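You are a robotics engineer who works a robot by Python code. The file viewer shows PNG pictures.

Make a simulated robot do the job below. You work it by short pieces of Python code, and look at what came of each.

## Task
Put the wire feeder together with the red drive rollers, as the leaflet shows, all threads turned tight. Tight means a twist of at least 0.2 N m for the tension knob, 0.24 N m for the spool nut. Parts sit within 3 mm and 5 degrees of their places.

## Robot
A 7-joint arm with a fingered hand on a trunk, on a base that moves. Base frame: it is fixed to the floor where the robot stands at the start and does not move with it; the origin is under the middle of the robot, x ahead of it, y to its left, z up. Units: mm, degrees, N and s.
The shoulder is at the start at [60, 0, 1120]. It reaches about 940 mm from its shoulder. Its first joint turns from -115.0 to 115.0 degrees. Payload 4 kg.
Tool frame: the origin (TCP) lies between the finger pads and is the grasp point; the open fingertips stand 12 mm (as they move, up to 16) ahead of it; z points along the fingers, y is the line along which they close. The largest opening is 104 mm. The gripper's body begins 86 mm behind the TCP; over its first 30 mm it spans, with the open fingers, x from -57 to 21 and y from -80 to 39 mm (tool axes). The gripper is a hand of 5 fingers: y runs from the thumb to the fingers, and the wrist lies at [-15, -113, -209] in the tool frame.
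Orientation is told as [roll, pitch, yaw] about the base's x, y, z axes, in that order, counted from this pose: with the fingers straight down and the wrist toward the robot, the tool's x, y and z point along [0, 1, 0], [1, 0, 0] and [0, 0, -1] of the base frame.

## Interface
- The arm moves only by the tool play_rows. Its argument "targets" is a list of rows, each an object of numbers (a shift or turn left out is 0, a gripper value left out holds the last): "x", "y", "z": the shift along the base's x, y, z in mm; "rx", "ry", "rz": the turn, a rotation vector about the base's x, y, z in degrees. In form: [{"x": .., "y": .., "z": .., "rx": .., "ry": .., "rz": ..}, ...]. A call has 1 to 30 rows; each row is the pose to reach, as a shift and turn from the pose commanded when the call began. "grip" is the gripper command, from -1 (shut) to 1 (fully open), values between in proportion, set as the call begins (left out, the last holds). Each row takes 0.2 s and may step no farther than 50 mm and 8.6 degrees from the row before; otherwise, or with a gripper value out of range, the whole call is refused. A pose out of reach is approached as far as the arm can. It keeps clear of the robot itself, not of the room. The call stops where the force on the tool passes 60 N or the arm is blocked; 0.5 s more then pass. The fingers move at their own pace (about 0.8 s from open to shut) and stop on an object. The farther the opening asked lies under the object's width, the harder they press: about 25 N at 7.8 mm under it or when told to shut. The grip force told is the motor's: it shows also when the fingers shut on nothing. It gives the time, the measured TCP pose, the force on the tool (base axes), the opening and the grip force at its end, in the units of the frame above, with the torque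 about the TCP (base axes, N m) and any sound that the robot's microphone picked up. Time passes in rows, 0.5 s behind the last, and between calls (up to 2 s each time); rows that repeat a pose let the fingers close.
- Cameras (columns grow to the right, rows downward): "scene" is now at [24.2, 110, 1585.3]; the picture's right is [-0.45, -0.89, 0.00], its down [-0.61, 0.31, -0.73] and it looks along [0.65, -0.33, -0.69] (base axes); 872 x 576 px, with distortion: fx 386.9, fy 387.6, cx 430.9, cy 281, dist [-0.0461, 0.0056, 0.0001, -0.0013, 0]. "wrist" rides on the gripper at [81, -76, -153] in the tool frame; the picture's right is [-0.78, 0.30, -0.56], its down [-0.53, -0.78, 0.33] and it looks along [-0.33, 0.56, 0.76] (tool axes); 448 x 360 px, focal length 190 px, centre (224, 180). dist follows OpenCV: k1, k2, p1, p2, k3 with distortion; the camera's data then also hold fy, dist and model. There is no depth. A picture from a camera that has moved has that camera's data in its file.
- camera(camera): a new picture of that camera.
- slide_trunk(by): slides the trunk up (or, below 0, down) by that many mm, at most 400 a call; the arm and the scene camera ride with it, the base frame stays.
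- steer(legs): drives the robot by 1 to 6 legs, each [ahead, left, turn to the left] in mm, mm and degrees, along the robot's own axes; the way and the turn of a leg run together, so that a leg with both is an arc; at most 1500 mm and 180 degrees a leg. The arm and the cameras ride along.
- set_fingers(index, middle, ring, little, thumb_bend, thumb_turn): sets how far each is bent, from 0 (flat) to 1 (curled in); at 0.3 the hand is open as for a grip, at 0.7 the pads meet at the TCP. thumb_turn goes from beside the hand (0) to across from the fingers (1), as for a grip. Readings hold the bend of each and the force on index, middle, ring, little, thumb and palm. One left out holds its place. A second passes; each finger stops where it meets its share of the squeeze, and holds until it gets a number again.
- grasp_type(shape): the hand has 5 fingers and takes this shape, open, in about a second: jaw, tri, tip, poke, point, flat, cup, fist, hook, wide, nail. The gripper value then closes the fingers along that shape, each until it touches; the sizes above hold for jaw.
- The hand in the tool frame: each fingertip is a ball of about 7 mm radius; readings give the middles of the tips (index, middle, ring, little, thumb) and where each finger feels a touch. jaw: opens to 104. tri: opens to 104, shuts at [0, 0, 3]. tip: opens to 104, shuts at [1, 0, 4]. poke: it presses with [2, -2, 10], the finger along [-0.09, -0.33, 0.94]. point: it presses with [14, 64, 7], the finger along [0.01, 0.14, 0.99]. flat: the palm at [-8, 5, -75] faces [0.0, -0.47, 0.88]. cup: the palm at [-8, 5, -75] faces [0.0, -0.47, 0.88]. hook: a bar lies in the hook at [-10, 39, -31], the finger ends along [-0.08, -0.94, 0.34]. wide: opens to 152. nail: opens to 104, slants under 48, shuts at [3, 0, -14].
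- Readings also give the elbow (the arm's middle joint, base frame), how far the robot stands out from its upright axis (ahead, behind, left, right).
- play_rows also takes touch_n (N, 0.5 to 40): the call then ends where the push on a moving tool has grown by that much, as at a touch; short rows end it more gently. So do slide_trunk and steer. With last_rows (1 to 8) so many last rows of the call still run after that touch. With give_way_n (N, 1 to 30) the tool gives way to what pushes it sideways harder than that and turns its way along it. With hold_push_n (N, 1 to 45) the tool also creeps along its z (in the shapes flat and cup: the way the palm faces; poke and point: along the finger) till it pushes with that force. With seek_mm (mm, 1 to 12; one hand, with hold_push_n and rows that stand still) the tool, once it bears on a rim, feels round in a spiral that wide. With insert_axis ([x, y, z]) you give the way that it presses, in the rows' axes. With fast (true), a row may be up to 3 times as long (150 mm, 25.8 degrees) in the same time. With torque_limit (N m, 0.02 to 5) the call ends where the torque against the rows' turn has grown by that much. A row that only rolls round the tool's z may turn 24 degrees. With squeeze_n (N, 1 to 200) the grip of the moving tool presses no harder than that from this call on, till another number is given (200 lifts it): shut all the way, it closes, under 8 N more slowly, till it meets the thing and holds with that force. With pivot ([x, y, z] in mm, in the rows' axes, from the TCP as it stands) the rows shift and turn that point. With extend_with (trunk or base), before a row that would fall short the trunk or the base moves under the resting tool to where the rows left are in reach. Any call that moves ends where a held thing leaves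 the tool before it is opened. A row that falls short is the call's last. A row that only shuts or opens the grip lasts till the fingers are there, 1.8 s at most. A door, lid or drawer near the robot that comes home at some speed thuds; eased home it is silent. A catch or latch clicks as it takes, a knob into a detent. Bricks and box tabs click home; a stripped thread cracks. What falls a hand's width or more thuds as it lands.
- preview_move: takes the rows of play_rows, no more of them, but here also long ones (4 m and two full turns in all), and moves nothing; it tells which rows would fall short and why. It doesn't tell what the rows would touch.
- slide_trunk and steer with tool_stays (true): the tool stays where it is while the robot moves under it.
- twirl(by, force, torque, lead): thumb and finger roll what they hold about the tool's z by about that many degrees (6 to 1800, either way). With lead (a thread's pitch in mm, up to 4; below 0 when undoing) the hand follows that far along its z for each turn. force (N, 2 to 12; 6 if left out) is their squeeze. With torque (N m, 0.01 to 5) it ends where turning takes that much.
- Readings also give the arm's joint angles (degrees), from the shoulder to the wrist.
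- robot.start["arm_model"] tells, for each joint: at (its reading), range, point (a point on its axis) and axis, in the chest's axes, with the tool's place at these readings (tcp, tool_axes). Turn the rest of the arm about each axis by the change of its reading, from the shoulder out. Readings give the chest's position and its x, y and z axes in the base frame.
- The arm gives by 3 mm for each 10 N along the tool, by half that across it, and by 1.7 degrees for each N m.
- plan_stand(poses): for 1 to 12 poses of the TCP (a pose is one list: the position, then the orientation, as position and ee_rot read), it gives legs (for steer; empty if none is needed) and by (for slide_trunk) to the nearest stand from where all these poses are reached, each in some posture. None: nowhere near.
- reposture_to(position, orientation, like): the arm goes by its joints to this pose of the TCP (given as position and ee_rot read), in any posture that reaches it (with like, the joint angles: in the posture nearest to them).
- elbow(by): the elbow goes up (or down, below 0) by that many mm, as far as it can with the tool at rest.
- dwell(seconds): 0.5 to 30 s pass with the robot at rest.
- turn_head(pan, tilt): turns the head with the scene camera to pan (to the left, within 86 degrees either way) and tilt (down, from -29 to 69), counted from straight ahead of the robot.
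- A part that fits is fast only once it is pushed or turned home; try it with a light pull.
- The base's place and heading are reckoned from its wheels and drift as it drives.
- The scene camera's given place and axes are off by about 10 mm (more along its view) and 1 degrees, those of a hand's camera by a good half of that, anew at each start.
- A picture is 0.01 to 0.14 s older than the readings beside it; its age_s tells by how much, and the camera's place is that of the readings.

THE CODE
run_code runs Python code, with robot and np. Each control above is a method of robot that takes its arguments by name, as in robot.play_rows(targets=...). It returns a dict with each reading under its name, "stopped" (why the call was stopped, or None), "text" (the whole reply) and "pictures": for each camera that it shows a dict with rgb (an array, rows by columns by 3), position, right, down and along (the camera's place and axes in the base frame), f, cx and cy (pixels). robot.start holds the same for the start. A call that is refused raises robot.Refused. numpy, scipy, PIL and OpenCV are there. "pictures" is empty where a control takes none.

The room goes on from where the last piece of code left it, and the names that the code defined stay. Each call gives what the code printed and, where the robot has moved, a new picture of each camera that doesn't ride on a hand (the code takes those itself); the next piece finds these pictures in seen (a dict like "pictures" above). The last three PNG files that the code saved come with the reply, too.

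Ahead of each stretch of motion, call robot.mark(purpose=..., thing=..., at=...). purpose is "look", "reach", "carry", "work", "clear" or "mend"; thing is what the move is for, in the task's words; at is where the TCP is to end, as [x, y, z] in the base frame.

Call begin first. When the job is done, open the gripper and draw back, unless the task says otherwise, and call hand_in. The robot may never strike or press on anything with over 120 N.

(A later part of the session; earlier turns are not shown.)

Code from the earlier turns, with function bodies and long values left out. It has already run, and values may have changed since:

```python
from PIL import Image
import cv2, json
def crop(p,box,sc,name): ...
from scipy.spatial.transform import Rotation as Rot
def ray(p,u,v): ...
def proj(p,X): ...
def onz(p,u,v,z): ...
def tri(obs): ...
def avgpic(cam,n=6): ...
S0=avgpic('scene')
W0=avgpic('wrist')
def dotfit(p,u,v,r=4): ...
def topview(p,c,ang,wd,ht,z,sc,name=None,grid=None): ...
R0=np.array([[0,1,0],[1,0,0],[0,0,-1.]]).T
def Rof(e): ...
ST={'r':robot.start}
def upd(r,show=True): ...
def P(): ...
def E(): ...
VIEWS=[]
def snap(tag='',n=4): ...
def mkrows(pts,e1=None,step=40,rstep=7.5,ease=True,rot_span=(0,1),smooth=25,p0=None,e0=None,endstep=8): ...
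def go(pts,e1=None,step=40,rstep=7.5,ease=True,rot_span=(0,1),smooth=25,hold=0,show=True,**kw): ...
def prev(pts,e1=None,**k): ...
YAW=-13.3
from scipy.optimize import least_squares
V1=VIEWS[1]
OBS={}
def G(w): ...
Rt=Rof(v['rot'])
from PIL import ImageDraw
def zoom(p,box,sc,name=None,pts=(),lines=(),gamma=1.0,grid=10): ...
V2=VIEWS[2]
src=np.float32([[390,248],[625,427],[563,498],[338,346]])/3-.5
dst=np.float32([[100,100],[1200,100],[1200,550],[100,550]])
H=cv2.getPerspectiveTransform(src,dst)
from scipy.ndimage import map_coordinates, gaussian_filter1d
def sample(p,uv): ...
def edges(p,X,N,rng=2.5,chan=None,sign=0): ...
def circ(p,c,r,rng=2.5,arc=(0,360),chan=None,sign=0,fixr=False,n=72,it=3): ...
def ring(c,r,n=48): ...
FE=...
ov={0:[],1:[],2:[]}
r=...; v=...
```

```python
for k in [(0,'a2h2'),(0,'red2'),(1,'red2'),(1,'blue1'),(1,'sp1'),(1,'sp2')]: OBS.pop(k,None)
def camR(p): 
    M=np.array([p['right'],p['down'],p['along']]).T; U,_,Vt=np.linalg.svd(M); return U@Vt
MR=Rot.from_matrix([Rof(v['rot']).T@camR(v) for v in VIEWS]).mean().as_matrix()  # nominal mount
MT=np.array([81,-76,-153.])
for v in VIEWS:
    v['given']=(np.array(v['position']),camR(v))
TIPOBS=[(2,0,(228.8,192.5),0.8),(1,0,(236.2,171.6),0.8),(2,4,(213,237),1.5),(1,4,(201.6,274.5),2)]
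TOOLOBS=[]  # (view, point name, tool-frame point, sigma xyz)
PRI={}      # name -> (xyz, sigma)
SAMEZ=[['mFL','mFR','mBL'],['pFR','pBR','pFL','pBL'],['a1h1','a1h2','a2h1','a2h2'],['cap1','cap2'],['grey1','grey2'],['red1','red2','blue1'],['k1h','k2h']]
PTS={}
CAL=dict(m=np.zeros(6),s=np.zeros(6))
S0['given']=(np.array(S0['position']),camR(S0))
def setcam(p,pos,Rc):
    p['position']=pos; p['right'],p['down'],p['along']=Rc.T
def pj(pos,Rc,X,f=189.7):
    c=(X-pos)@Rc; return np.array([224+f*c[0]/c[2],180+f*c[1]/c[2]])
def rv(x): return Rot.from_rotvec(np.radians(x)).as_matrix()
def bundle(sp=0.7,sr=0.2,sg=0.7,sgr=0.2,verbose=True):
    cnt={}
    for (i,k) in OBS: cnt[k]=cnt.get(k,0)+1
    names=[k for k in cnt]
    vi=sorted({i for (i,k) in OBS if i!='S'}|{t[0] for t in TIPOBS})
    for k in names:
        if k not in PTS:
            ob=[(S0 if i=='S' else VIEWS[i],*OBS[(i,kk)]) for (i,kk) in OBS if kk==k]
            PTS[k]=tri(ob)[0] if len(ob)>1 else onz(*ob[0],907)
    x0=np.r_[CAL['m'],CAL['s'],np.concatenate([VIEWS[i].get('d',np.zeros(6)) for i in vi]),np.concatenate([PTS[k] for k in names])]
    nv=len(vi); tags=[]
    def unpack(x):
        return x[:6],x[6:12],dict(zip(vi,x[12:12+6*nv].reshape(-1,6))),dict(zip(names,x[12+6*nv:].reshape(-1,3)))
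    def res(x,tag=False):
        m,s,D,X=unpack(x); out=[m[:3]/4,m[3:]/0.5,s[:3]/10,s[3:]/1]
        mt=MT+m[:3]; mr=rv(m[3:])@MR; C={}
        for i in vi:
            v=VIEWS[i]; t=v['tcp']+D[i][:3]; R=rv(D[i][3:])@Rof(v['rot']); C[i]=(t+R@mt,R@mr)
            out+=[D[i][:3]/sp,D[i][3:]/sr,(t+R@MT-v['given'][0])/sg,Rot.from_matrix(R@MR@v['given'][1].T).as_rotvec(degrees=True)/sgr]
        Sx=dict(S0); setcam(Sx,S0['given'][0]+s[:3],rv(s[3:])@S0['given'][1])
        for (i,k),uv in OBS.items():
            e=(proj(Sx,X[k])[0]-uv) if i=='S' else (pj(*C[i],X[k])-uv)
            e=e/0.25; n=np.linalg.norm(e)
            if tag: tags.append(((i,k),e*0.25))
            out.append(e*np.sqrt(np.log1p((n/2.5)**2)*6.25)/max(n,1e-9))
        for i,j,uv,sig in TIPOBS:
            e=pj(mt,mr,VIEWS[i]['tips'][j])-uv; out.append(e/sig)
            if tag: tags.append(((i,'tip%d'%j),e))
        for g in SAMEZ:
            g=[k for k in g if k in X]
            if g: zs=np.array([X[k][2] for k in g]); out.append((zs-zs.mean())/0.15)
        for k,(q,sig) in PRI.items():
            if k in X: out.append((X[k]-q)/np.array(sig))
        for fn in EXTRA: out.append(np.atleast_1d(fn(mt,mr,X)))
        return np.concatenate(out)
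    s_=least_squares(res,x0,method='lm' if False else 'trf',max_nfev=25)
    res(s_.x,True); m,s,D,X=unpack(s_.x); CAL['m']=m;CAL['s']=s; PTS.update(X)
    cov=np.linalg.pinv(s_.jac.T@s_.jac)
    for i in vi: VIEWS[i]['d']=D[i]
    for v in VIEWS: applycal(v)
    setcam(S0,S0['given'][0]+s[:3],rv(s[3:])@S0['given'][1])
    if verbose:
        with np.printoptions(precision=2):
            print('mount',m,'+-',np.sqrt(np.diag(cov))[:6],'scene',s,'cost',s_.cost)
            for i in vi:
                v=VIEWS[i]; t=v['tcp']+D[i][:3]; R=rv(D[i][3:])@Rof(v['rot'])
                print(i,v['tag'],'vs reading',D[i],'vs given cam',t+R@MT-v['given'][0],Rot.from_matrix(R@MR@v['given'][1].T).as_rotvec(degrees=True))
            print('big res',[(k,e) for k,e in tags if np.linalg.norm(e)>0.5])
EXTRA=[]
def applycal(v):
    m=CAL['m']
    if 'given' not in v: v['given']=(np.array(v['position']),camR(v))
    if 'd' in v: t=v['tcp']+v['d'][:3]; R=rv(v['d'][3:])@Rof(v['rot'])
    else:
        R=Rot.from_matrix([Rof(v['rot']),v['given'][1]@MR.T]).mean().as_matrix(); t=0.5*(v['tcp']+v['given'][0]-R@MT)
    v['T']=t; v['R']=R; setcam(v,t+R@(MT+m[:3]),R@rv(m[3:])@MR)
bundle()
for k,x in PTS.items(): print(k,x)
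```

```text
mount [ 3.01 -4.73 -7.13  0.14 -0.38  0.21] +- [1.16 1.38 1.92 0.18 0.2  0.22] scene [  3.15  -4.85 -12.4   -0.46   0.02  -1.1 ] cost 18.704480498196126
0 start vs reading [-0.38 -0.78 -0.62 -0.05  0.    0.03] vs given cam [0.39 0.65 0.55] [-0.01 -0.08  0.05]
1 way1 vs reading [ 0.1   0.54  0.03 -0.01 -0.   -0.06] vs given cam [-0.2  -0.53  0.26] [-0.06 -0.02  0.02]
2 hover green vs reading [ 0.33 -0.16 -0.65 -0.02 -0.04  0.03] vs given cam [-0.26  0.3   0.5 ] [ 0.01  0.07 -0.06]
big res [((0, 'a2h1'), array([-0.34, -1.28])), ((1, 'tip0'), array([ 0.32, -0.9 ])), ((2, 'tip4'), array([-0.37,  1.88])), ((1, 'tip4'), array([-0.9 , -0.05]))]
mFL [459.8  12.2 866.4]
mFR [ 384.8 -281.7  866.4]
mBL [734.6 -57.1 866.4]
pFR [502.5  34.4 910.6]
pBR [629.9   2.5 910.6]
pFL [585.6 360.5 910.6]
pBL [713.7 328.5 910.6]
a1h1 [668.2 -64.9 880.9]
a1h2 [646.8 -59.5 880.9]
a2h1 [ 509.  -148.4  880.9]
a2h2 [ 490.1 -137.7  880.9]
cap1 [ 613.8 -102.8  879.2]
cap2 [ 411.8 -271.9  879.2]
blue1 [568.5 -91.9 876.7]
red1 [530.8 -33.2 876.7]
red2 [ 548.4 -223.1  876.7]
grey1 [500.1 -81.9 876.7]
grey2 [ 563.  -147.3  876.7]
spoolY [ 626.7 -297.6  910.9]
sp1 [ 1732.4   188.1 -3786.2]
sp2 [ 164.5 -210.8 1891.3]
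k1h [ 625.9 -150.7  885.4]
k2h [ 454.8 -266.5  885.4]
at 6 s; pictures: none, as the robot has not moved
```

```python
for k in ['sp1','sp2']:
    OBS.pop((0,k),None); PTS.pop(k,None)
OBS.pop((0,'a2h1'))
def axes(yaw):
    a=np.radians(yaw); return np.array([np.cos(a),np.sin(a),0]),np.array([-np.sin(a),np.cos(a),0])
def boxc(q):
    cx,cy,yaw,wl,df,zt,zb=q; f,l=axes(yaw); c=np.array([cx,cy,0])
    o={}
    for n,(a,b) in {'BL':(1,1),'BR':(1,-1),'FR':(-1,-1),'FL':(-1,1)}.items():
        o['t'+n]=c+a*df/2*f+b*wl/2*l+[0,0,zt]; o['b'+n]=c+a*df/2*f+b*wl/2*l+[0,0,zb]
    return o
def imedges(p,uv,n,rng=1.6):
    t=np.arange(-rng,rng+1e-6,0.1); Q=uv[:,None]+t[None,:,None]*n[:,None]
    C=sample(p,Q); g=np.linalg.norm(gaussian_filter1d(C,3,axis=1,order=1,mode='nearest'),axis=2)
    i=g.argmax(1); ok=(i>0)&(i<len(t)-1)
    return uv+t[i][:,None]*n, g.max(1)*10*ok
def fitsegs(model,q0,vs,free,rng=1.6,it=3,prior=None,ns=9):
    """vs: list of (view,[ (a,b[,t0,t1]) ])"""
    q=np.array(q0,float); free=list(free)
    for k in range(it):
        data=[]; M=model(q)
        for p,segs in vs:
            for sgm in segs:
                a,b=sgm[:2]; t0,t1=sgm[2:] if len(sgm)>2 else (0.15,0.85)
                t=np.linspace(t0,t1,ns)[:,None]; uv=proj(p,M[a]*(1-t)+M[b]*t); d=uv[-1]-uv[0]; n=np.array([-d[1],d[0]])/np.linalg.norm(d)
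                e,m=imedges(p,uv,np.tile(n,(ns,1)),rng if k==0 else min(rng,1.3)); data.append((p,a,b,t,n,e,m>2))
        def res(x):
            qq=q.copy(); qq[free]=x; M=model(qq)
            o=[((proj(p,M[a]*(1-t)+M[b]*t)-e)@n)[ok] for p,a,b,t,n,e,ok in data]
            if prior: o.append(np.atleast_1d(prior(qq)))
            return np.concatenate(o)
        s=least_squares(res,q[free],loss='cauchy',f_scale=0.3); q[free]=s.x
    return q,float(np.median(np.abs(s.fun)))
def boxlines(p,q):
    M=boxc(q); return [proj(p,[M[k] for k in ks]) for ks in (['tBL','tBR','tFR','tFL','tBL','bBL','bFL','bFR','tFR'],['tFL','bFL'])]
def fitpts(model,q0,obs,free):
    q=np.array(q0,float)
    def res(x):
        qq=q.copy();qq[free]=x;M=model(qq); return np.concatenate([proj(p,M[k])[0]-uv for p,k,uv in obs])
    s=least_squares(res,q[free]); q[free]=s.x; return q,np.abs(s.fun).max()
ob=[(V2,'tBL',(197.4,213.5)),(V2,'tBR',(209.8,221.4)),(V2,'tFR',(203.3,235.9)),(V2,'tFL',(190.1,228.3)),(V2,'bFL',(181.4,230.9)),(V2,'bFR',(193.4,238.5)),
(V1,'tBL',(191.2,162.4)),(V1,'tBR',(197.7,168.3)),(V1,'tFR',(192.8,174.7)),(V1,'tFL',(186.2,169.1)),(V1,'bFL',(181,173.8)),(V1,'bFR',(187.8,179.3))]
q,e=fitpts(boxc,[675,-166,-13,20,20,893,865],ob,range(7)); print(q,e)
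sg=[('tBL','tBR'),('tBR','tFR',0.1,0.45),('tFR','tFL'),('tFL','tBL'),('bFL','bFR'),('tFR','bFR'),('bFL','bBL',0.1,0.4),('tFL','bFL')]
qg,e=fitsegs(boxc,q,[(V2,sg),(V1,sg)],range(7)); print(qg,e)
d=PTS['mBL']-PTS['mFL']; print(np.degrees(np.arctan2(d[1],d[0])),np.linalg.norm(d)); d=PTS['mFL']-PTS['mFR']; print(np.degrees(np.arctan2(d[1],d[0]))-90,np.linalg.norm(d))
zoom(V2,(170,200,230,250),16,'a.png',lines=boxlines(V2,qg))
S2=avgpic('scene'); S2['given']=(np.array(S2['position']),camR(S2))
def calscene(p):
    p['given']=p.get('given',(np.array(p['position']),camR(p))); s=CAL['s']; setcam(p,p['given'][0]+s[:3],rv(s[3:])@p['given'][1]); return p
calscene(S2); print(S2['given'][0],S0['given'][0])
tips=V2['T']+V2['tips']@V2['R'].T
zoom(S2,(375,245,435,315),14,'b.png',lines=boxlines(S2,qg),pts=proj(S2,tips[[0,4]]));
```

```text
[ 673.5 -168.2  -17.6   19.    20.5  894.7  867.8] 0.7353899811490123
[ 674.1 -168.6  -17.9   19.6   21.7  893.3  866.2] 0.11961115869769359
-14.15015998268733 283.43453443163475
-14.317730266366183 303.27018770601
[  26.3  110.2 1585.2] [  24.2  110.  1585.3]
at 6 s; pictures: a.png, b.png
```

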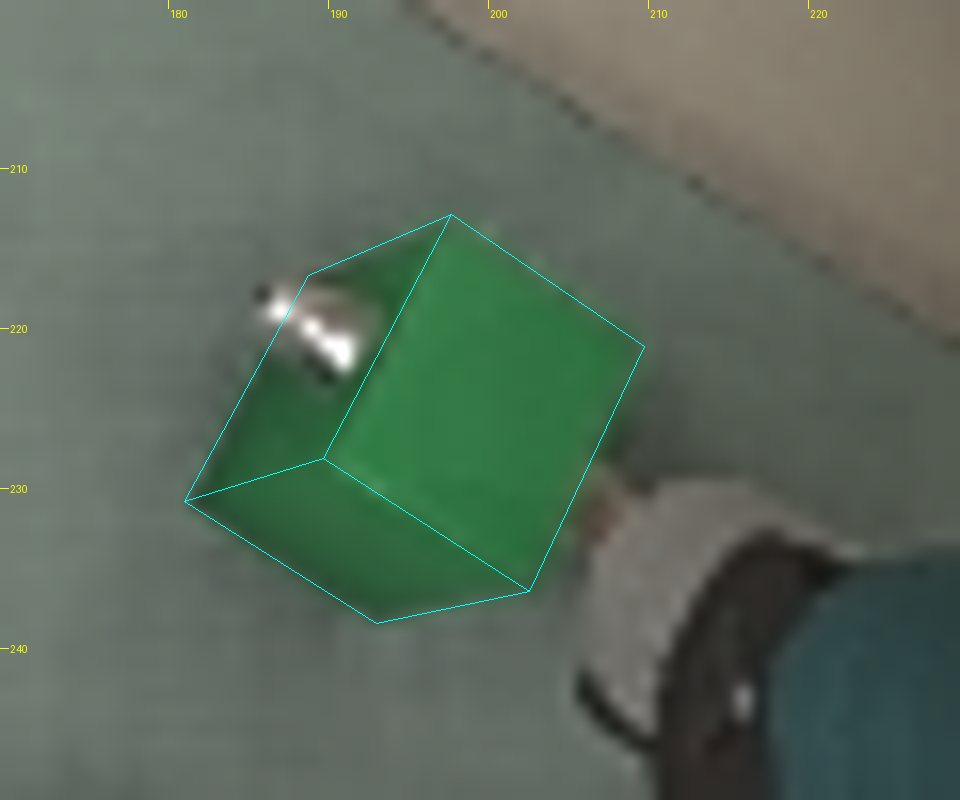

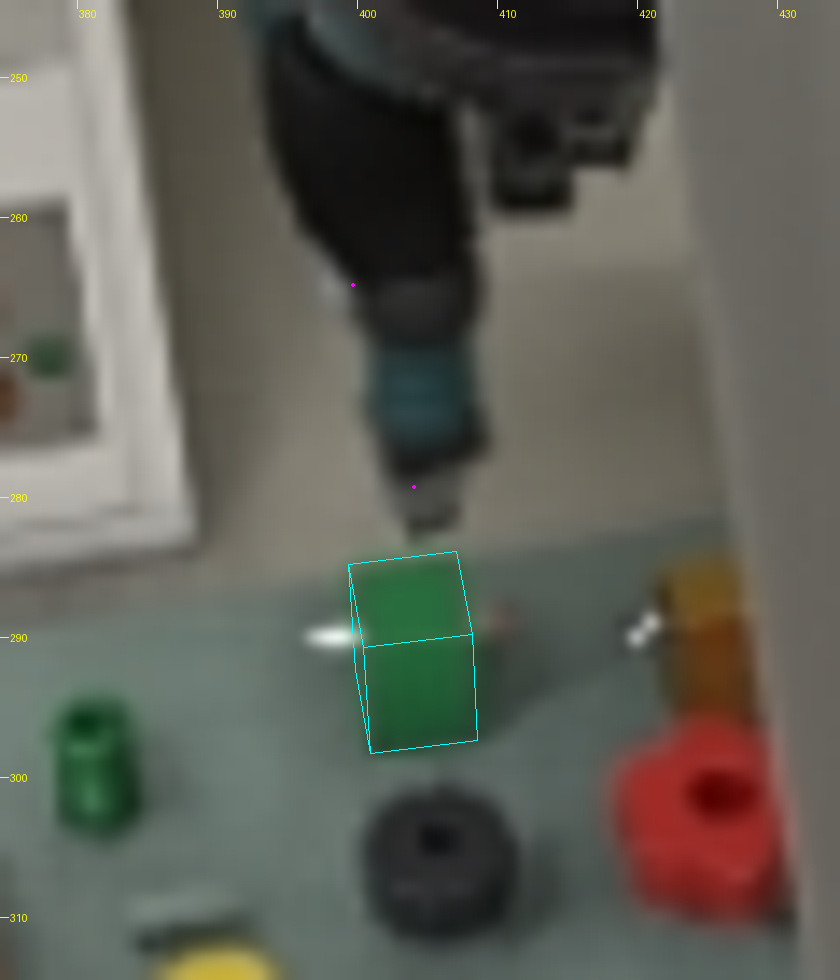

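```python
def Eof(R): return Rot.from_matrix(R@R0.T).as_euler('xyz',degrees=True)
def sync(v):
    ST['C']=v['T'].copy(); ST['CE']=Eof(v['R'])
def go(pts,e1=None,step=40,rstep=7.5,ease=True,rot_span=(0,1),smooth=25,hold=0,show=True,**kw):
    if np.ndim(pts)==1: pts=[pts]
    rows=mkrows(pts,e1,step,rstep,ease,rot_span,smooth,p0=ST['C'],e0=ST['CE'])
    rows+=[rows[-1]]*hold
    r=upd(robot.play_rows(targets=rows,**kw),show)
    if r['stopped'] or 'hold_push_n' in kw or 'give_way_n' in kw:
        ST['C']=P(); ST['CE']=E()
    else:
        ST['C']=np.array(pts[-1],float)
        if e1 is not None: ST['CE']=np.array(e1,float)
    return r
def still(n=1,**kw):
    r=upd(robot.play_rows(targets=[dict(x=0,y=0,z=0)]*n,**kw))
    if r['stopped'] or 'hold_push_n' in kw or 'give_way_n' in kw: ST['C']=P(); ST['CE']=E()
    return r
def look(tag='',dosync=True):
    v=snap(tag); applycal(v); v['cmd']=ST['C'].copy()
    with np.printoptions(precision=2): print('view',len(VIEWS)-1,tag,'T',v['T'],'E',Eof(v['R']),'cmd',ST['C'],ST['CE'],'read-cam',v['tcp']-(v['given'][0]-v['R']@MT),'tips',v['tips'][[0,4]].tolist())
    return v
YAW=-14.2
sync(V2)
r=go([[674.1,-168.6,915],[674.1,-168.6,888.5]],[0,0,-17.9],step=20,rot_span=(0,0.6))
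v=look('at green open')
zoom(v,(180,170,260,260),11,'a.png',lines=boxlines(v,qg));
```

```text
t 7.4 pos [676.8, -167.4, 887.6] rot [-0.2, 0.0, -18.0] F [-0.1, -0.2, 0.2] T [0.02, -0.01, -0.02] w 40.7 gf 0.1 ff [0.0, 0.1, 0.0, 0.0, 0.0, 0.0] stop None
   >> joints allow a turn about the tool's z of: [120.0, -110.0]
view 3 at green open T [ 675.47 -166.94  887.54] E [ -0.17  -0.11 -17.92] cmd [ 674.1 -168.6  888.5] [  0.    0.  -17.9] read-cam [ 2.67 -0.93  0.11] tips [[-0.7, 27.3, 3.8], [-0.1, -27.6, 3.2]]
at 7 s; pictures: scene, a.png
```

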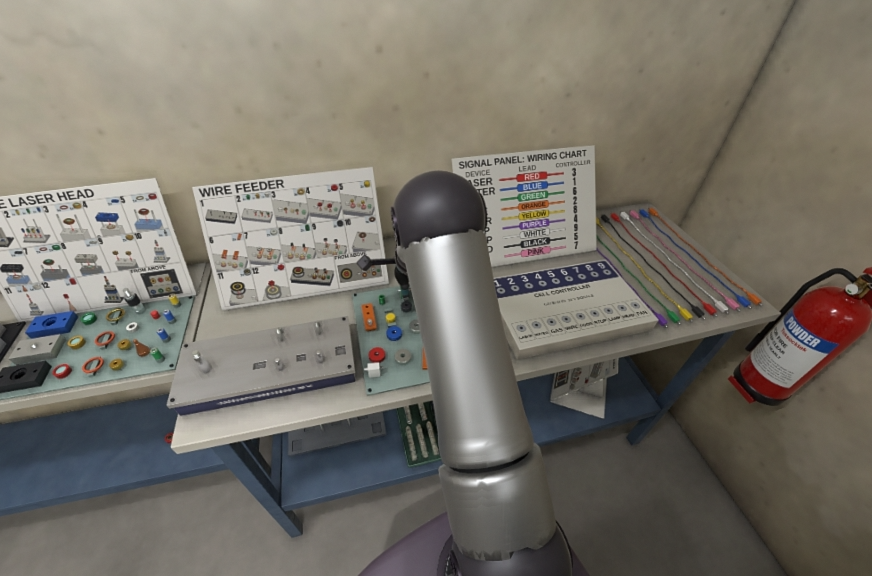

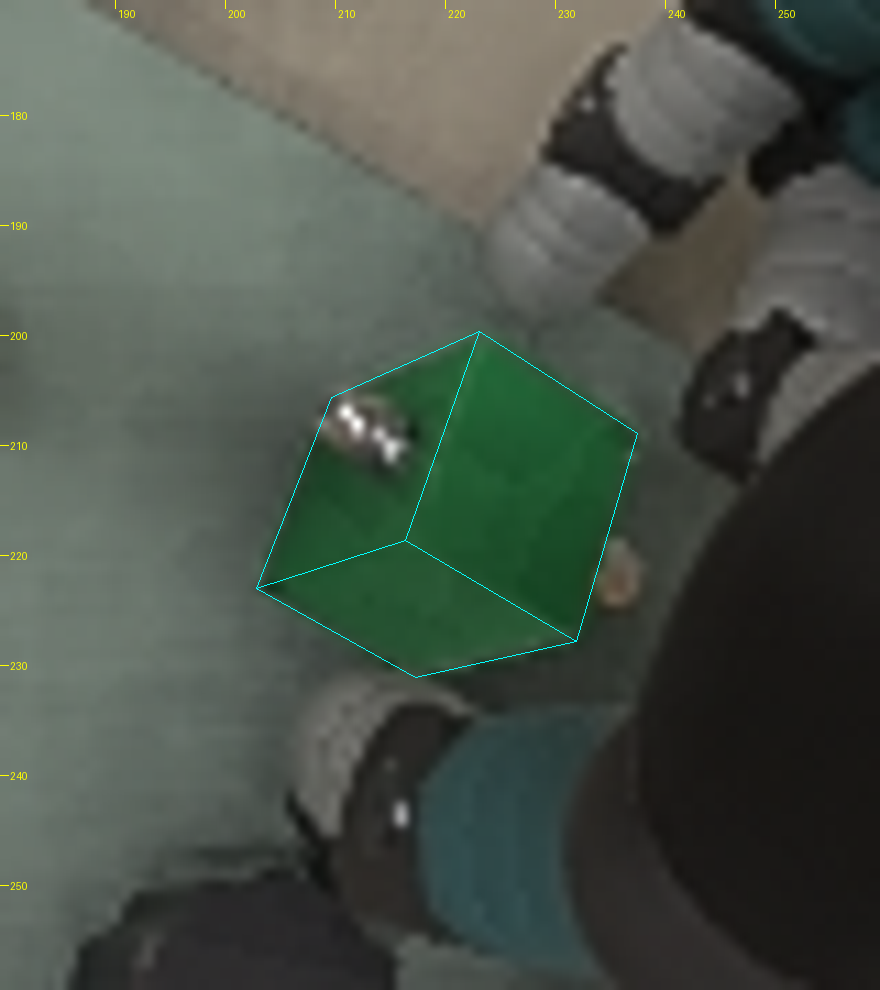

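```python
def toolview(v):
    """the same picture with the camera placed in an upright frame fixed to the tool (as at rot 0,0,0; origin TCP)"""
    w={k:v[k] for k in ['rgb','f','cx','cy']}
    m=CAL['m']; setcam(w,R0@(MT+m[:3]),R0@rv(m[3:])@MR); w['tipsU']=v['tips']@R0.T; return w
V3=VIEWS[3]
sgh=[('tBL','tBR'),('tBR','tFR',0.1,0.45),('tFR','tFL'),('tFL','tBL'),('bFL','bFR',0.1,0.6),('tFR','bFR',0.1,0.6),('bFL','bBL',0.1,0.6),('tFL','bFL'),('tBL','bBL',0.15,0.6)]
tv=toolview(V3)
q,e=fitsegs(boxc,[-1,-1,0,19.6,21.7,5.5,-21.6],[(tv,sgh)],[0,1,2,3,4,6]); print(q,e)
robot.mark(purpose='reach',thing='green wire guide',at=[674,-168.6,888.5])
r=still(1,grip=-1,squeeze_n=15)
print(r['text'])
v=look('green held'); tv=toolview(v)
q2,e=fitsegs(boxc,q,[(tv,sgh)],[0,1,2,3,4,6],rng=2.2); print(q2,e,tv['tipsU'][[0,4]])
zoom(v,(180,170,260,260),11,'a.png',lines=boxlines(tv,q2),pts=proj(tv,tv['tipsU'][[0,4]]));
```

```text
[ -0.4  -2.5   2.9  19.5  21.5   5.5 -22.9] 0.2270583421782348
t 9.4 pos [676.7, -167.3, 887.5] rot [-0.2, 0.0, -18.0] F [0.4, -0.9, -0.5] T [-0.03, 0.01, 0.01] w 18.1 gf 14.8 ff [14.1, 0.0, 0.0, 0.0, 13.9, 0.0] stop None
   >> mean force: [-0.05, -0.04, 0.24] | touch: [[0.0, 10.7, 4.1], -, -, -, [0.6, -10.5, 3.2]] | joints allow a turn about the tool's z of: [120.0, -110.0]
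t: 9.4
position: [676.7, -167.3, 887.5]
ee_rot: [-0.2, 0.0, -18.0]
force: [0.4, -0.9, -0.5]
mean force: [-0.05, -0.04, 0.24]
ft_torque: [-0.03, 0.01, 0.01]
width: 18.1
gripper_force: 14.8
shape: tip
bend: [0.63, 0.98, 0.99, 1.0, 0.63, 1.0]
finger forces: [14.1, 0.0, 0.0, 0.0, 13.9, 0.0]
fingertips: [[-0.2, 14.6, 4.4], [-8.5, -3.2, -54.8], [-24.4, -6.9, -63.2], [-36.7, -7.9, -68.2], [0.7, -15.9, 2.9]]
touch: [[0.0, 10.7, 4.1], -, -, -, [0.6, -10.5, 3.2]]
joint angles: [12.7, 50.7, -5.2, 83.7, 13.3, 8.8, -9.4]
elbow: [324.3, -58.8, 1341.1]
joints allow a turn about the tool's z of: [120.0, -110.0]
trunk travel left (down, up): [-700.0, 290.0]
robot x, y, heading: [1.0, 0.9, -0.3]
stands out: [719.0, 276.0, 276.0, 276.0]
chest position: [2.7, 0.1, 1120.1]
chest axes: [[1.0, 0.0, -0.002], [0.0, 1.0, -0.0001], [0.002, 0.0001, 1.0]]
head pan, tilt: [-27.1, 43.4]
view 4 green held T [ 675.41 -166.88  887.44] E [ -0.17  -0.1  -17.91] cmd [ 674.1 -168.6  888.5] [  0.    0.  -17.9] read-cam [ 2.58 -0.84  0.13] tips [[-0.2, 14.6, 4.4], [0.7, -15.9, 2.9]]
[  1.4  -3.6   1.5  18.8  23.4   5.5 -24.6] 0.12424935756466164 [[ 14.6  -0.2  -4.4]
 [-15.9   0.7  -2.9]]
at 9 s; pictures: scene, a.png
```

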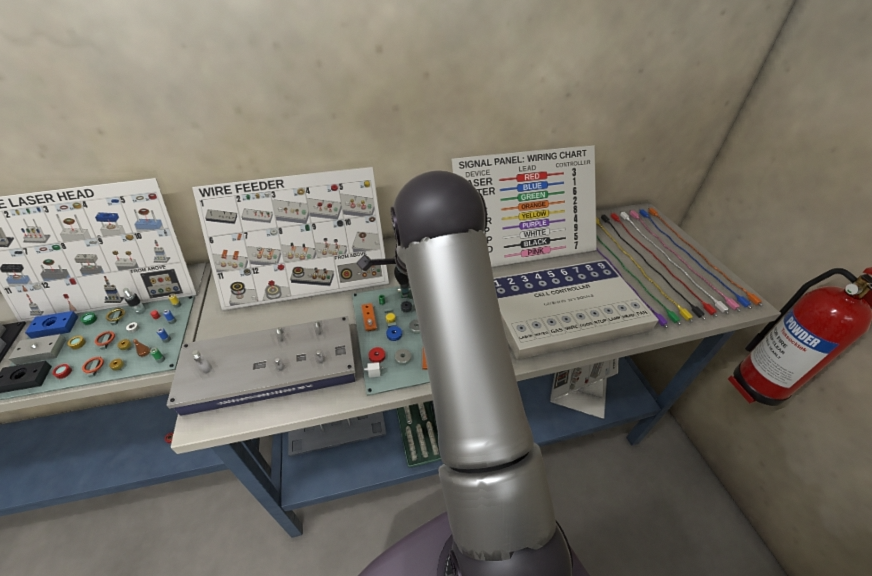

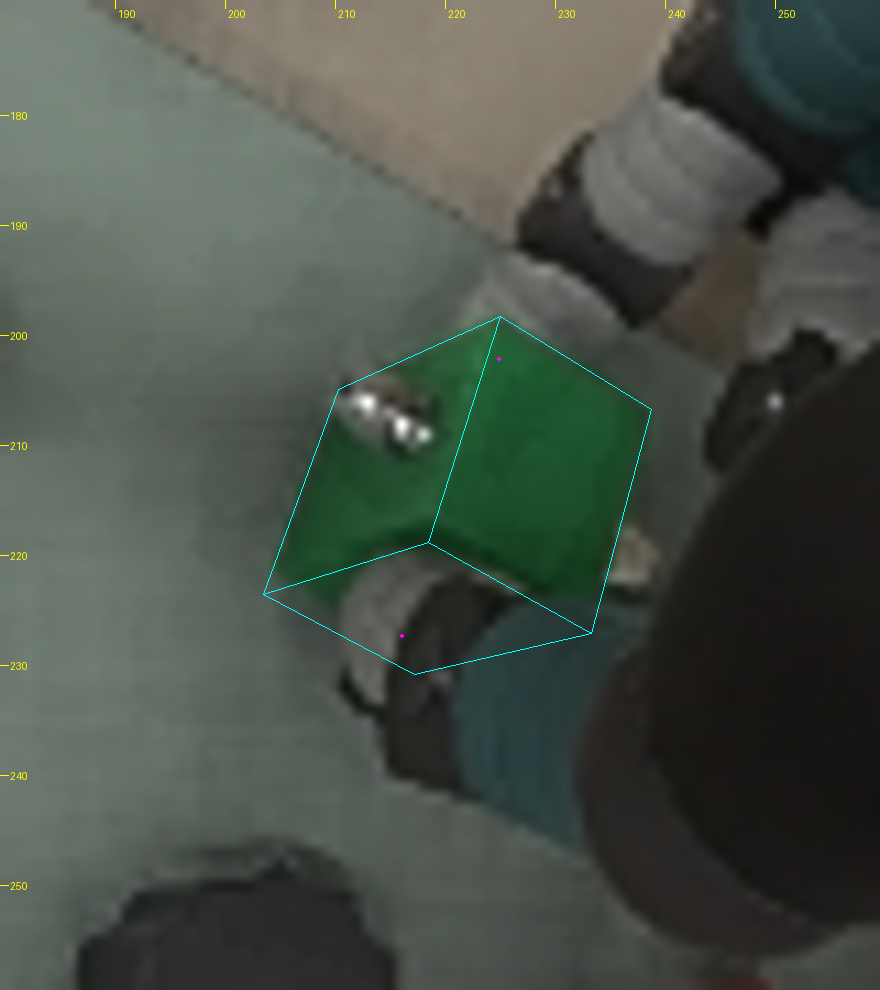

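```python
top=[('tBL','tBR'),('tBR','tFR'),('tFR','tFL'),('tFL','tBL')]
ob=[(V1,'tBL',(23.1,176.7)),(V1,'tBR',(41.1,185.3)),(V1,'tFR',(24.9,200.5)),(V1,'tFL',(5.1,191.1))]
q,e=fitpts(boxc,[545,40,-14,22,24,910.6,900],ob,range(5)); print(q,e)
pk,e=fitsegs(boxc,q,[(V1,top)],range(5)); print(pk,e)
robot.mark(purpose='carry',thing='green wire guide',at=[pk[0],pk[1],925])
r=go([[674,-168.6,965],[pk[0]+5,pk[1]-8,975],[pk[0],pk[1],950]],[0,0,YAW],rot_span=(0.2,0.9),squeeze_n=22)
v=look('green over pocket')
zoom(v,(0,0,448,360),3,'a.png',grid=0); zoom(v,(170,180,260,270),11,'b.png',lines=boxlines(v,pk)[:1]);
```

```text
[550.   37.3 -14.6  20.1  22.4 910.6 900. ] 0.27704449849048274
[549.9  37.3 -14.3  20.8  23.1 910.6 900. ] 0.09468528856237625
t 12.2 pos [549.6, 40.4, 948.1] rot [-0.2, -0.1, -14.6] F [-0.6, 0.2, 0.6] T [0.01, -0.01, -0.02] w 16.7 gf 21.5 ff [20.2, 0.1, 0.1, 0.0, 20.2, 0.0] stop None
   >> touch: [[0.3, 11.2, 3.5], -, -, -, [-0.2, -11.3, 2.8]] | joints allow a turn about the tool's z of: [180.0, -220.0]
view 5 green over pocket T [548.79  39.91 948.1 ] E [ -0.21  -0.15 -14.58] cmd [549.92  37.26 950.  ] [  0.    0.  -14.2] read-cam [1.61 0.98 0.  ] tips [[-0.2, 14.6, 4.4], [-0.6, -15.2, 2.7]]
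at 12 s; pictures: scene, a.png, b.png
```

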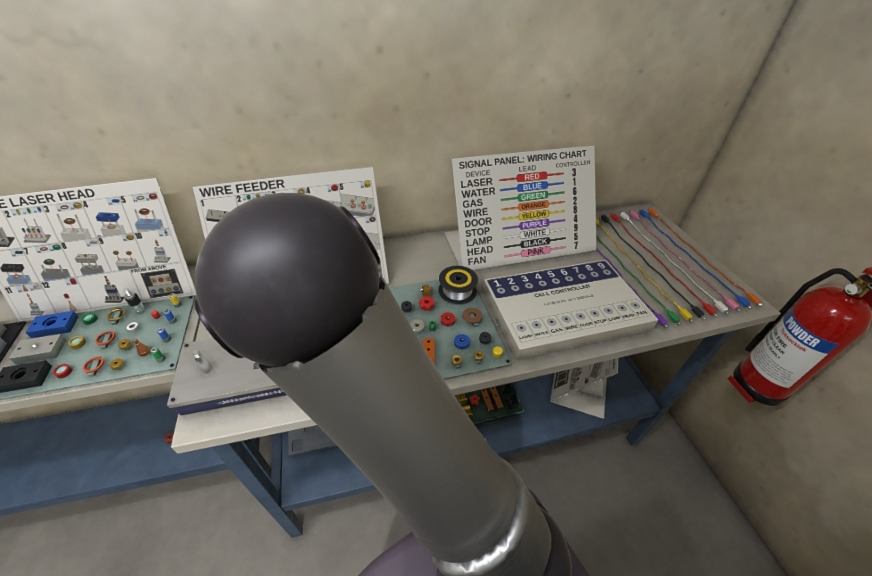

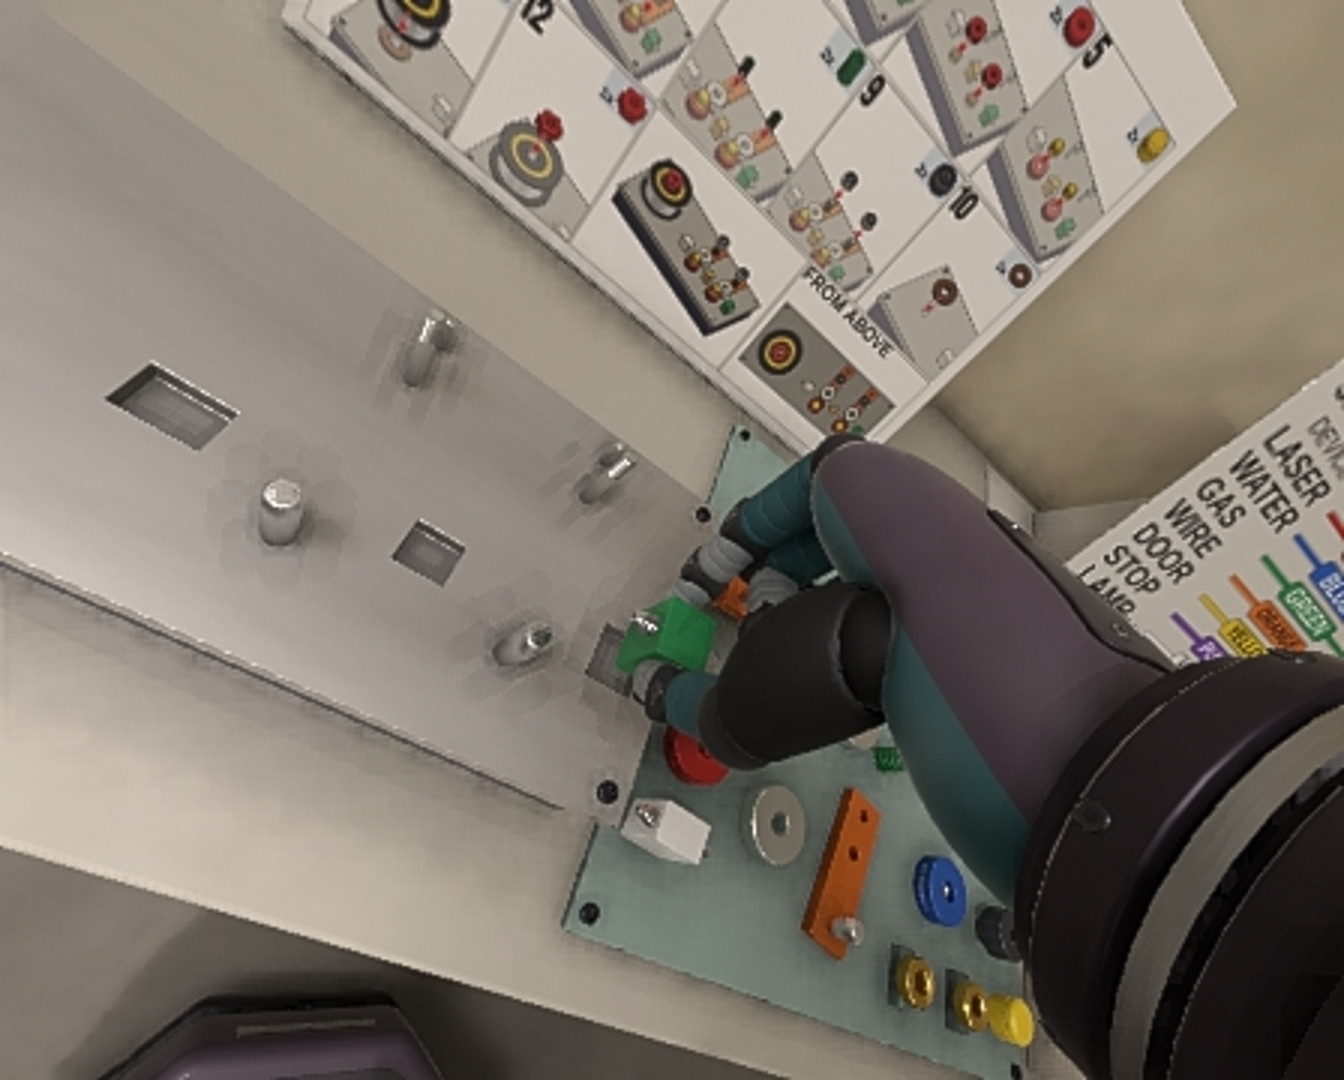

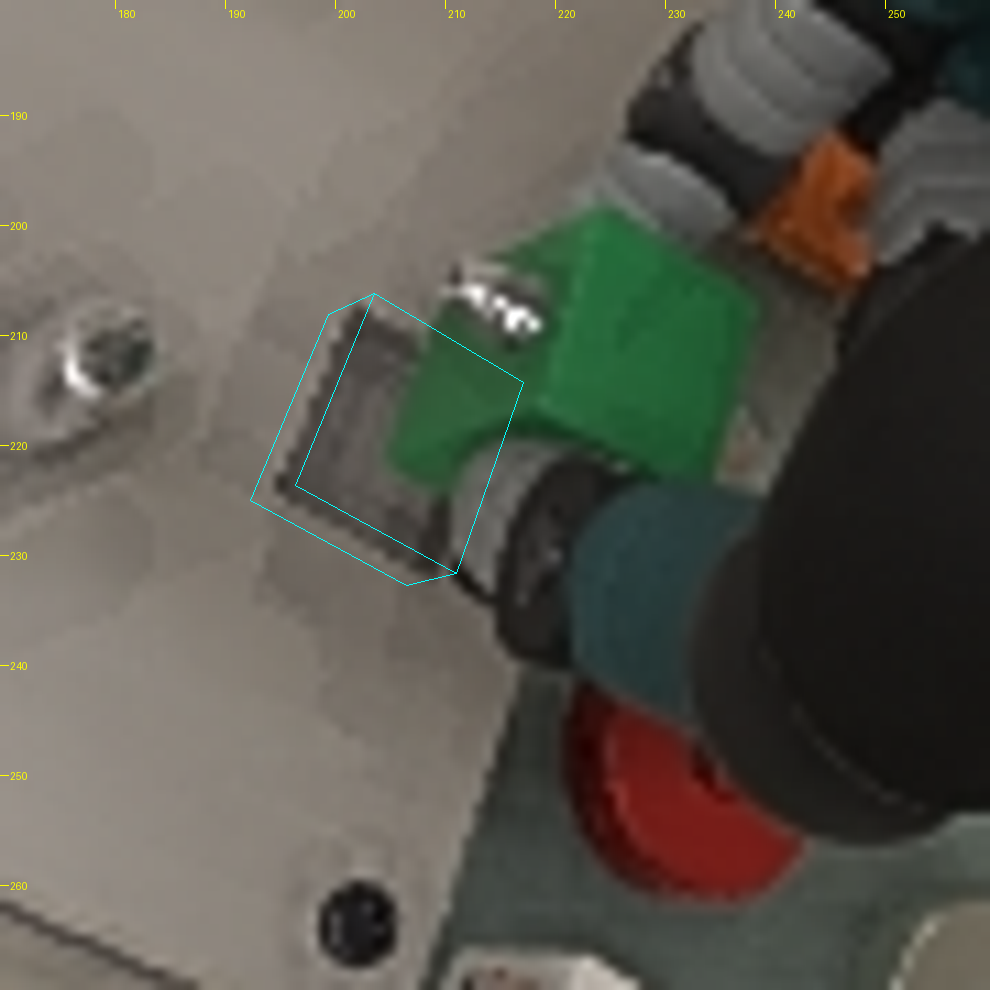

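```python
V5=VIEWS[5]
def adddots(i,names=('mFL','mFR','mBL','pFR','pBR','pFL','pBL'),rng=2.5,show=True):
    v=VIEWS[i]; out=[]
    for k in names:
        if k not in PTS: continue
        if (PTS[k]-v['position'])@v['along']<50: continue
        uv=proj(v,PTS[k])[0]
        if not(5<uv[0]<443 and 5<uv[1]<355): continue
        f=circ(v,PTS[k],4.3,rng=rng,sign=1)
        if f is None: continue
        good=f['n']>50 and 3.4<f['r']<5.2
        out.append((k,np.round(f['uv']-uv,1).tolist(),round(f['r'],1),f['n'],good))
        if good: OBS[(i,k)]=f['uv']
    if show: print(i,out)
for i in range(6): adddots(i,rng=3)
def pocket(i,name,q0,segs=top,free=(0,1,2,3,4),rng=1.6):
    v=VIEWS[i]; q,e=fitsegs(boxc,q0,[(v,segs)],free,rng=rng); OBS[(i,name)]=proj(v,[q[0],q[1],q[5]])[0]; print(i,name,q,round(e,2)); return q
def frompx(v,c4,z):
    ob=[(v,k,uv) for k,uv in zip(['tBL','tBR','tFR','tFL'],c4)]; c=onz(v,*np.mean(c4,0),z)
    return fitpts(boxc,[c[0],c[1],YAW,20,20,z,z-8],ob,range(5))[0]
pk[5]=909
pg=pocket(1,'pkG',frompx(V1,[(23.1,176.7),(41.1,185.3),(24.9,200.5),(5.1,191.1)],909))
pg0=pocket(0,'pkG',frompx(W0,[(49,92.7),(55.5,100.2),(47,103.3),(38.3,96.2)],909),rng=1.2)
c=onz(V5,205.3,220,909)
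pg5=pocket(5,'pkG',[c[0],c[1],YAW,pg[3],pg[4],909,900],[('tFL','tBL'),('tFR','tFL',0.2,0.9),('tBL','tBR',0.05,0.3)],(0,1))
pb=pocket(5,'pkB',frompx(V5,[(420/3-.5,519/3-.5),(466/3-.5,551/3-.5),(444/3-.5,586/3-.5),(392/3-.5,557/3-.5)],909))
pw=pocket(5,'pkW',frompx(V5,[(155/3-.5,361/3-.5),(240/3-.5,414/3-.5),(198/3-.5,449/3-.5),(106/3-.5,398/3-.5)],909))
f=circ(V5,PTS['grey1'],17.4); print(f['c'],f['r'],f['n']); OBS[(5,'grey1')]=f['uv']
for k in ['a2h1','a2h2']:
    f=circ(V5,PTS[k],3.3); print(f['c'],f['r'],f['n']); OBS[(5,k)]=f['uv']
SAMEZ.append(['pkG','pkB','pkW'])
for i in (3,4):
  for k,rr in [('a1h1',3.4),('a1h2',3.4),('cap1',10.7),('k1h',3.3),('spoolY',31.3)]:
    f=circ(VIEWS[i],PTS[k],rr); 
    if f and f['n']>50: print(i,k,f['c']-PTS[k],f['r'],f['n']); OBS[(i,k)]=f['uv']
bundle(sp=1.0,sg=0.8)
for k,x in PTS.items(): print(k,x)
zoom(V5,(20,90,220,280),6,'a.png',lines=[boxlines(V5,q)[0][:5] for q in (pg5,pb,pw)]);
```

```text
0 [('mFL', [0.1, -0.0], np.float64(3.9), 60, np.True_), ('mFR', [0.0, -0.0], np.float64(3.7), 65, np.True_), ('mBL', [-0.0, 0.0], np.float64(4.1), 65, np.True_), ('pFR', [-0.2, 0.0], np.float64(4.2), 70, np.True_), ('pBR', [0.0, -0.0], np.float64(4.2), 68, np.True_)]
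1 [('mFL', [-0.4, 0.1], np.float64(4.0), 70, np.True_), ('mFR', [-0.1, 0.0], np.float64(3.9), 69, np.True_), ('mBL', [-0.0, 0.1], np.float64(3.9), 67, np.True_), ('pBR', [-0.1, 0.0], np.float64(4.1), 72, np.True_)]
2 [('mBL', [-0.0, 0.0], np.float64(4.1), 71, np.True_)]
3 [('mBL', [0.1, 0.1], np.float64(4.2), 71, np.True_)]
4 [('mBL', [0.3, -0.0], np.float64(4.2), 71, np.True_)]
5 [('mFL', [-1.2, 1.6], np.float64(4.1), 69, np.True_), ('mBL', [-0.3, 0.7], np.float64(4.2), 44, False), ('pFR', [-1.7, 1.3], np.float64(4.1), 72, np.True_), ('pBR', [-0.7, 0.6], np.float64(4.2), 62, np.True_)]
1 pkG [550.3  37.7 -14.3  20.9  23.2 909.  901. ] 0.09
0 pkG [550.5  37.5 -13.9  20.5  22.4 909.  901. ] 0.1
5 pkG [548.9  38.7 -14.2  20.9  23.2 909.  900. ] 0.11
5 pkB [568.9 116.8 -14.6  19.1  16.7 909.  901. ] 0.08
5 pkW [589.4 196.5 -14.6  25.   16.6 909.  901. ] 0.01
[498.3 -80.3 876.7] 17.886747275568315 70
[ 507.2 -147.4  880.9] 5.284494451238374 39
[ 490.9 -138.4  880.9] 6.3219301933838015 28
3 a1h1 [ 0.2 -0.1  0. ] 3.6553894955104447 72
3 a1h2 [ 0.3 -0.2  0. ] 3.651221945954181 72
3 cap1 [ 0.3 -0.2  0. ] 10.953847205833801 63
3 k1h [0.2 0.2 0. ] 3.4077920242144883 72
4 a1h1 [ 0.3 -0.2  0. ] 3.6859613982586454 72
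4 a1h2 [ 0.4 -0.2  0. ] 3.6648508853282165 72
4 cap1 [ 0.3 -0.3  0. ] 10.966634577193936 60
4 k1h [0.3 0.1 0. ] 3.4532302779891544 72
mount [ 2.96 -5.31 -7.24  0.08 -0.41  0.05] +- [1.1  1.29 1.86 0.14 0.14 0.16] scene [  1.16  -3.63 -11.99  -0.58   0.01  -1.01] cost 27.520425511745632
0 start vs reading [-0.66 -1.17 -0.5  -0.06  0.03  0.  ] vs given cam [0.2  0.33 0.69] [-0.02 -0.05  0.02]
1 way1 vs reading [-0.06  0.56 -0.06 -0.01  0.02 -0.08] vs given cam [-0.25 -0.48  0.2 ] [-0.06  0.01 -0.01]
2 hover green vs reading [ 0.33  0.04 -0.93  0.02 -0.04  0.04] vs given cam [-0.29  0.4   0.28] [ 0.05  0.06 -0.05]
3 at green open vs reading [-1.55  0.81  0.02 -0.01 -0.2   0.11] vs given cam [ 0.84 -0.12  0.06] [-0.01  0.04 -0.04]
4 green held vs reading [-1.53  0.8  -0.15 -0.01 -0.17  0.14] vs given cam [ 0.79 -0.06 -0.09] [-0.01  0.05 -0.03]
5 green over pocket vs reading [-0.2  -1.02  0.05 -0.05 -0.13  0.1 ] vs given cam [ 1.04 -0.06 -0.07] [ 0.   -0.05  0.06]
big res [((5, 'a2h2'), array([-0.45,  1.48])), ((1, 'tip0'), array([ 0.38, -0.83])), ((2, 'tip4'), array([-0.4 ,  1.71])), ((1, 'tip4'), array([-0.98, -0.34]))]
mFL [458.8  12.3 865.8]
mFR [ 384.5 -282.4  865.8]
mBL [734.4 -56.6 865.8]
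pFR [501.6  35.  909.9]
pBR [629.6   3.  909.9]
pFL [583.9 361.5 909.9]
pBL [712.2 329.7 909.9]
a1h1 [667.6 -64.6 881.2]
a1h2 [646.3 -59.2 881.2]
a2h1 [ 508.7 -148.1  881.2]
a2h2 [ 490.1 -137.8  881.2]
cap1 [ 613.5 -102.8  879.2]
cap2 [ 411.7 -272.3  879.2]
blue1 [568.2 -91.9 876.3]
red1 [530.2 -33.1 876.3]
red2 [ 548.4 -223.3  876.3]
grey1 [499.6 -81.9 876.2]
grey2 [ 562.8 -147.4  876.2]
spoolY [ 626.9 -297.6  910.6]
k1h [ 625.7 -150.5  885.1]
k2h [ 454.7 -266.9  885.1]
pkG [549.7  37.9 908.5]
pkB [569.4 116.4 908.5]
pkW [589.6 196.5 908.5]
at 12 s; pictures: a.png
```

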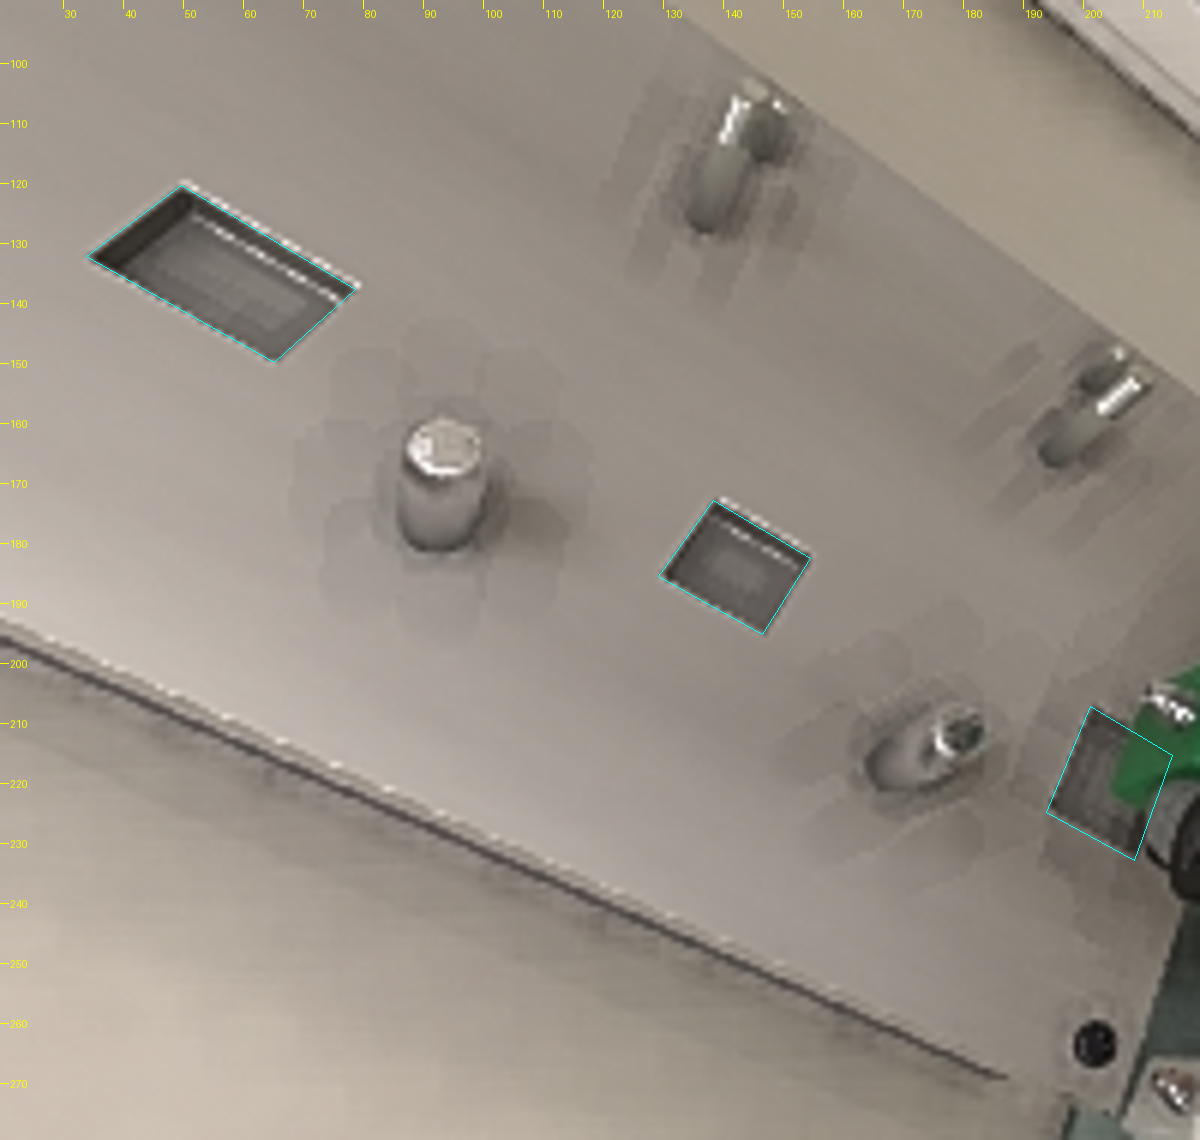

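```python
OBS.pop((5,'a2h1'));OBS.pop((5,'a2h2'))
bundle(sp=3,sr=1,sg=0.05,sgr=0.01)
bundle(sp=1.2,sr=0.15,sg=0.4,sgr=0.05)
def box6(q):
    # centre of top face, rotvec deg, sizes
    c=np.array(q[:3]); R=rv(q[3:6]); wl,df,h=q[6:9]; o={}
    for n,(a,b) in {'BL':(1,1),'BR':(1,-1),'FR':(-1,-1),'FL':(-1,1)}.items():
        o['t'+n]=c+R@[a*df/2,b*wl/2,0]; o['b'+n]=c+R@[a*df/2,b*wl/2,-h]
    o['t']=c; o['b']=c+R@[0,0,-h]; return o
def box6lines(p,q):
    M=box6(q); return [proj(p,[M[k] for k in ks]) for ks in (['tBL','tBR','tFR','tFL','tBL','bBL','bFL','bFR','tFR'],['tFL','bFL'])]
sgi=[('tBL','tBR'),('tBR','tFR',0.1,0.65),('tFL','tBL',0.1,0.9),('bFL','bBL',0.1,0.65),('tBL','bBL',0.1,0.7),('bFL','bFR',0.05,0.25)]
qg,e=fitsegs(boxc,qg,[(V2,sg),(V1,sg),(V3,sgh)],range(7)); print(qg,e)
tv=toolview(V5)
for zt in (5,):
  qh,e=fitsegs(box6,[0,-2,zt,0,0,0,19.7,21.8,27.3],[(tv,sgi)],[0,1,2,3,5],rng=2,prior=lambda q:[(q[2]-zt)/2,q[5]/3]); print(qh,e,box6(qh)['b'])
zoom(V5,(190,185,250,245),16,'a.png',lines=box6lines(tv,qh));
```

```text
mount [ 2.01 -3.74 -4.08  0.01 -0.61 -0.13] +- [0.89 1.04 1.61 0.06 0.06 0.07] scene [  1.43  -7.39 -16.04  -0.61  -0.02  -0.8 ] cost 77.9324608159208
0 start vs reading [-0.99 -1.44 -1.26 -0.04  0.07 -0.02] vs given cam [0.02 0.02 0.02] [ 0.01 -0.01  0.  ]
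1 way1 vs reading [ 0.11  1.12 -0.36  0.04  0.03 -0.08] vs given cam [-0.06 -0.06 -0.01] [-0.01  0.01 -0.01]
2 hover green vs reading [ 0.8  -0.37 -1.1  -0.02 -0.1   0.09] vs given cam [-0.05  0.04 -0.01] [ 0.01  0.01 -0.  ]
3 at green open vs reading [-2.17  0.97  0.   -0.01 -0.24  0.16] vs given cam [ 0.04 -0.01  0.01] [-0. -0.  0.]
4 green held vs reading [-2.11  0.91 -0.03 -0.   -0.21  0.18] vs given cam [0.02 0.   0.  ] [ 0. -0.  0.]
5 green over pocket vs reading [-1.43 -1.01  0.07 -0.05 -0.08  0.04] vs given cam [ 0.03  0.01 -0.01] [ 0. -0.  0.]
big res [((1, 'mFL'), array([0.32, 0.7 ])), ((2, 'a1h1'), array([-1.22,  0.85])), ((2, 'a1h2'), array([-1.33,  0.97])), ((1, 'cap1'), array([0.32, 0.49])), ((2, 'cap1'), array([-1.09,  1.33])), ((0, 'blue1'), array([0.54, 0.27])), ((1, 'grey1'), array([0.24, 0.73])), ((1, 'k1h'), array([0.17, 0.48])), ((2, 'k1h'), array([-0.86,  1.13])), ((2, 'mBL'), array([-0.81,  0.39])), ((5, 'mFL'), array([-0.09, -0.54])), ((1, 'pkG'), array([0.21, 0.46])), ((1, 'tip0'), array([ 0.64, -0.87])), ((2, 'tip4'), array([-0.72,  2.87])), ((1, 'tip4'), array([-1.69,  1.73]))]
mount [ 2.93 -5.47 -6.96  0.04 -0.46 -0.04] +- [1.02 1.21 1.8  0.09 0.1  0.11] scene [  0.69  -4.5  -12.53  -0.59   0.01  -0.93] cost 28.873085080049993
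0 start vs reading [-0.77 -1.33 -0.9  -0.03  0.04 -0.01] vs given cam [0.17 0.11 0.35] [ 0.01 -0.04  0.01]
1 way1 vs reading [-0.3   0.59 -0.26  0.01  0.05 -0.09] vs given cam [-0.42 -0.5   0.05] [-0.04  0.03 -0.02]
2 hover green vs reading [ 0.1   0.17 -1.13  0.   -0.06  0.08] vs given cam [-0.63  0.54  0.03] [ 0.03  0.04 -0.02]
3 at green open vs reading [-1.8   0.89  0.01 -0.01 -0.23  0.14] vs given cam [ 0.45 -0.08  0.02] [-0.    0.01 -0.01]
4 green held vs reading [-1.79  0.87 -0.13 -0.   -0.2   0.17] vs given cam [ 0.39 -0.02 -0.09] [-0.    0.01 -0.01]
5 green over pocket vs reading [-0.74 -1.04  0.   -0.05 -0.1   0.06] vs given cam [ 0.63 -0.05 -0.09] [ 0.   -0.02  0.03]
big res [((1, 'tip0'), array([ 0.44, -0.78])), ((2, 'tip4'), array([-0.42,  1.75])), ((1, 'tip4'), array([-1.05, -0.28]))]
[ 673.6 -168.1  -17.3   19.6   21.5  893.7  866.2] 0.19565283546500922
[ 1.4 -2.5  6.4 -0.4  0.   0.6 19.7 21.8 27.3] 0.15561703349993933 [  1.4  -2.7 -20.9]
at 12 s; pictures: a.png
```

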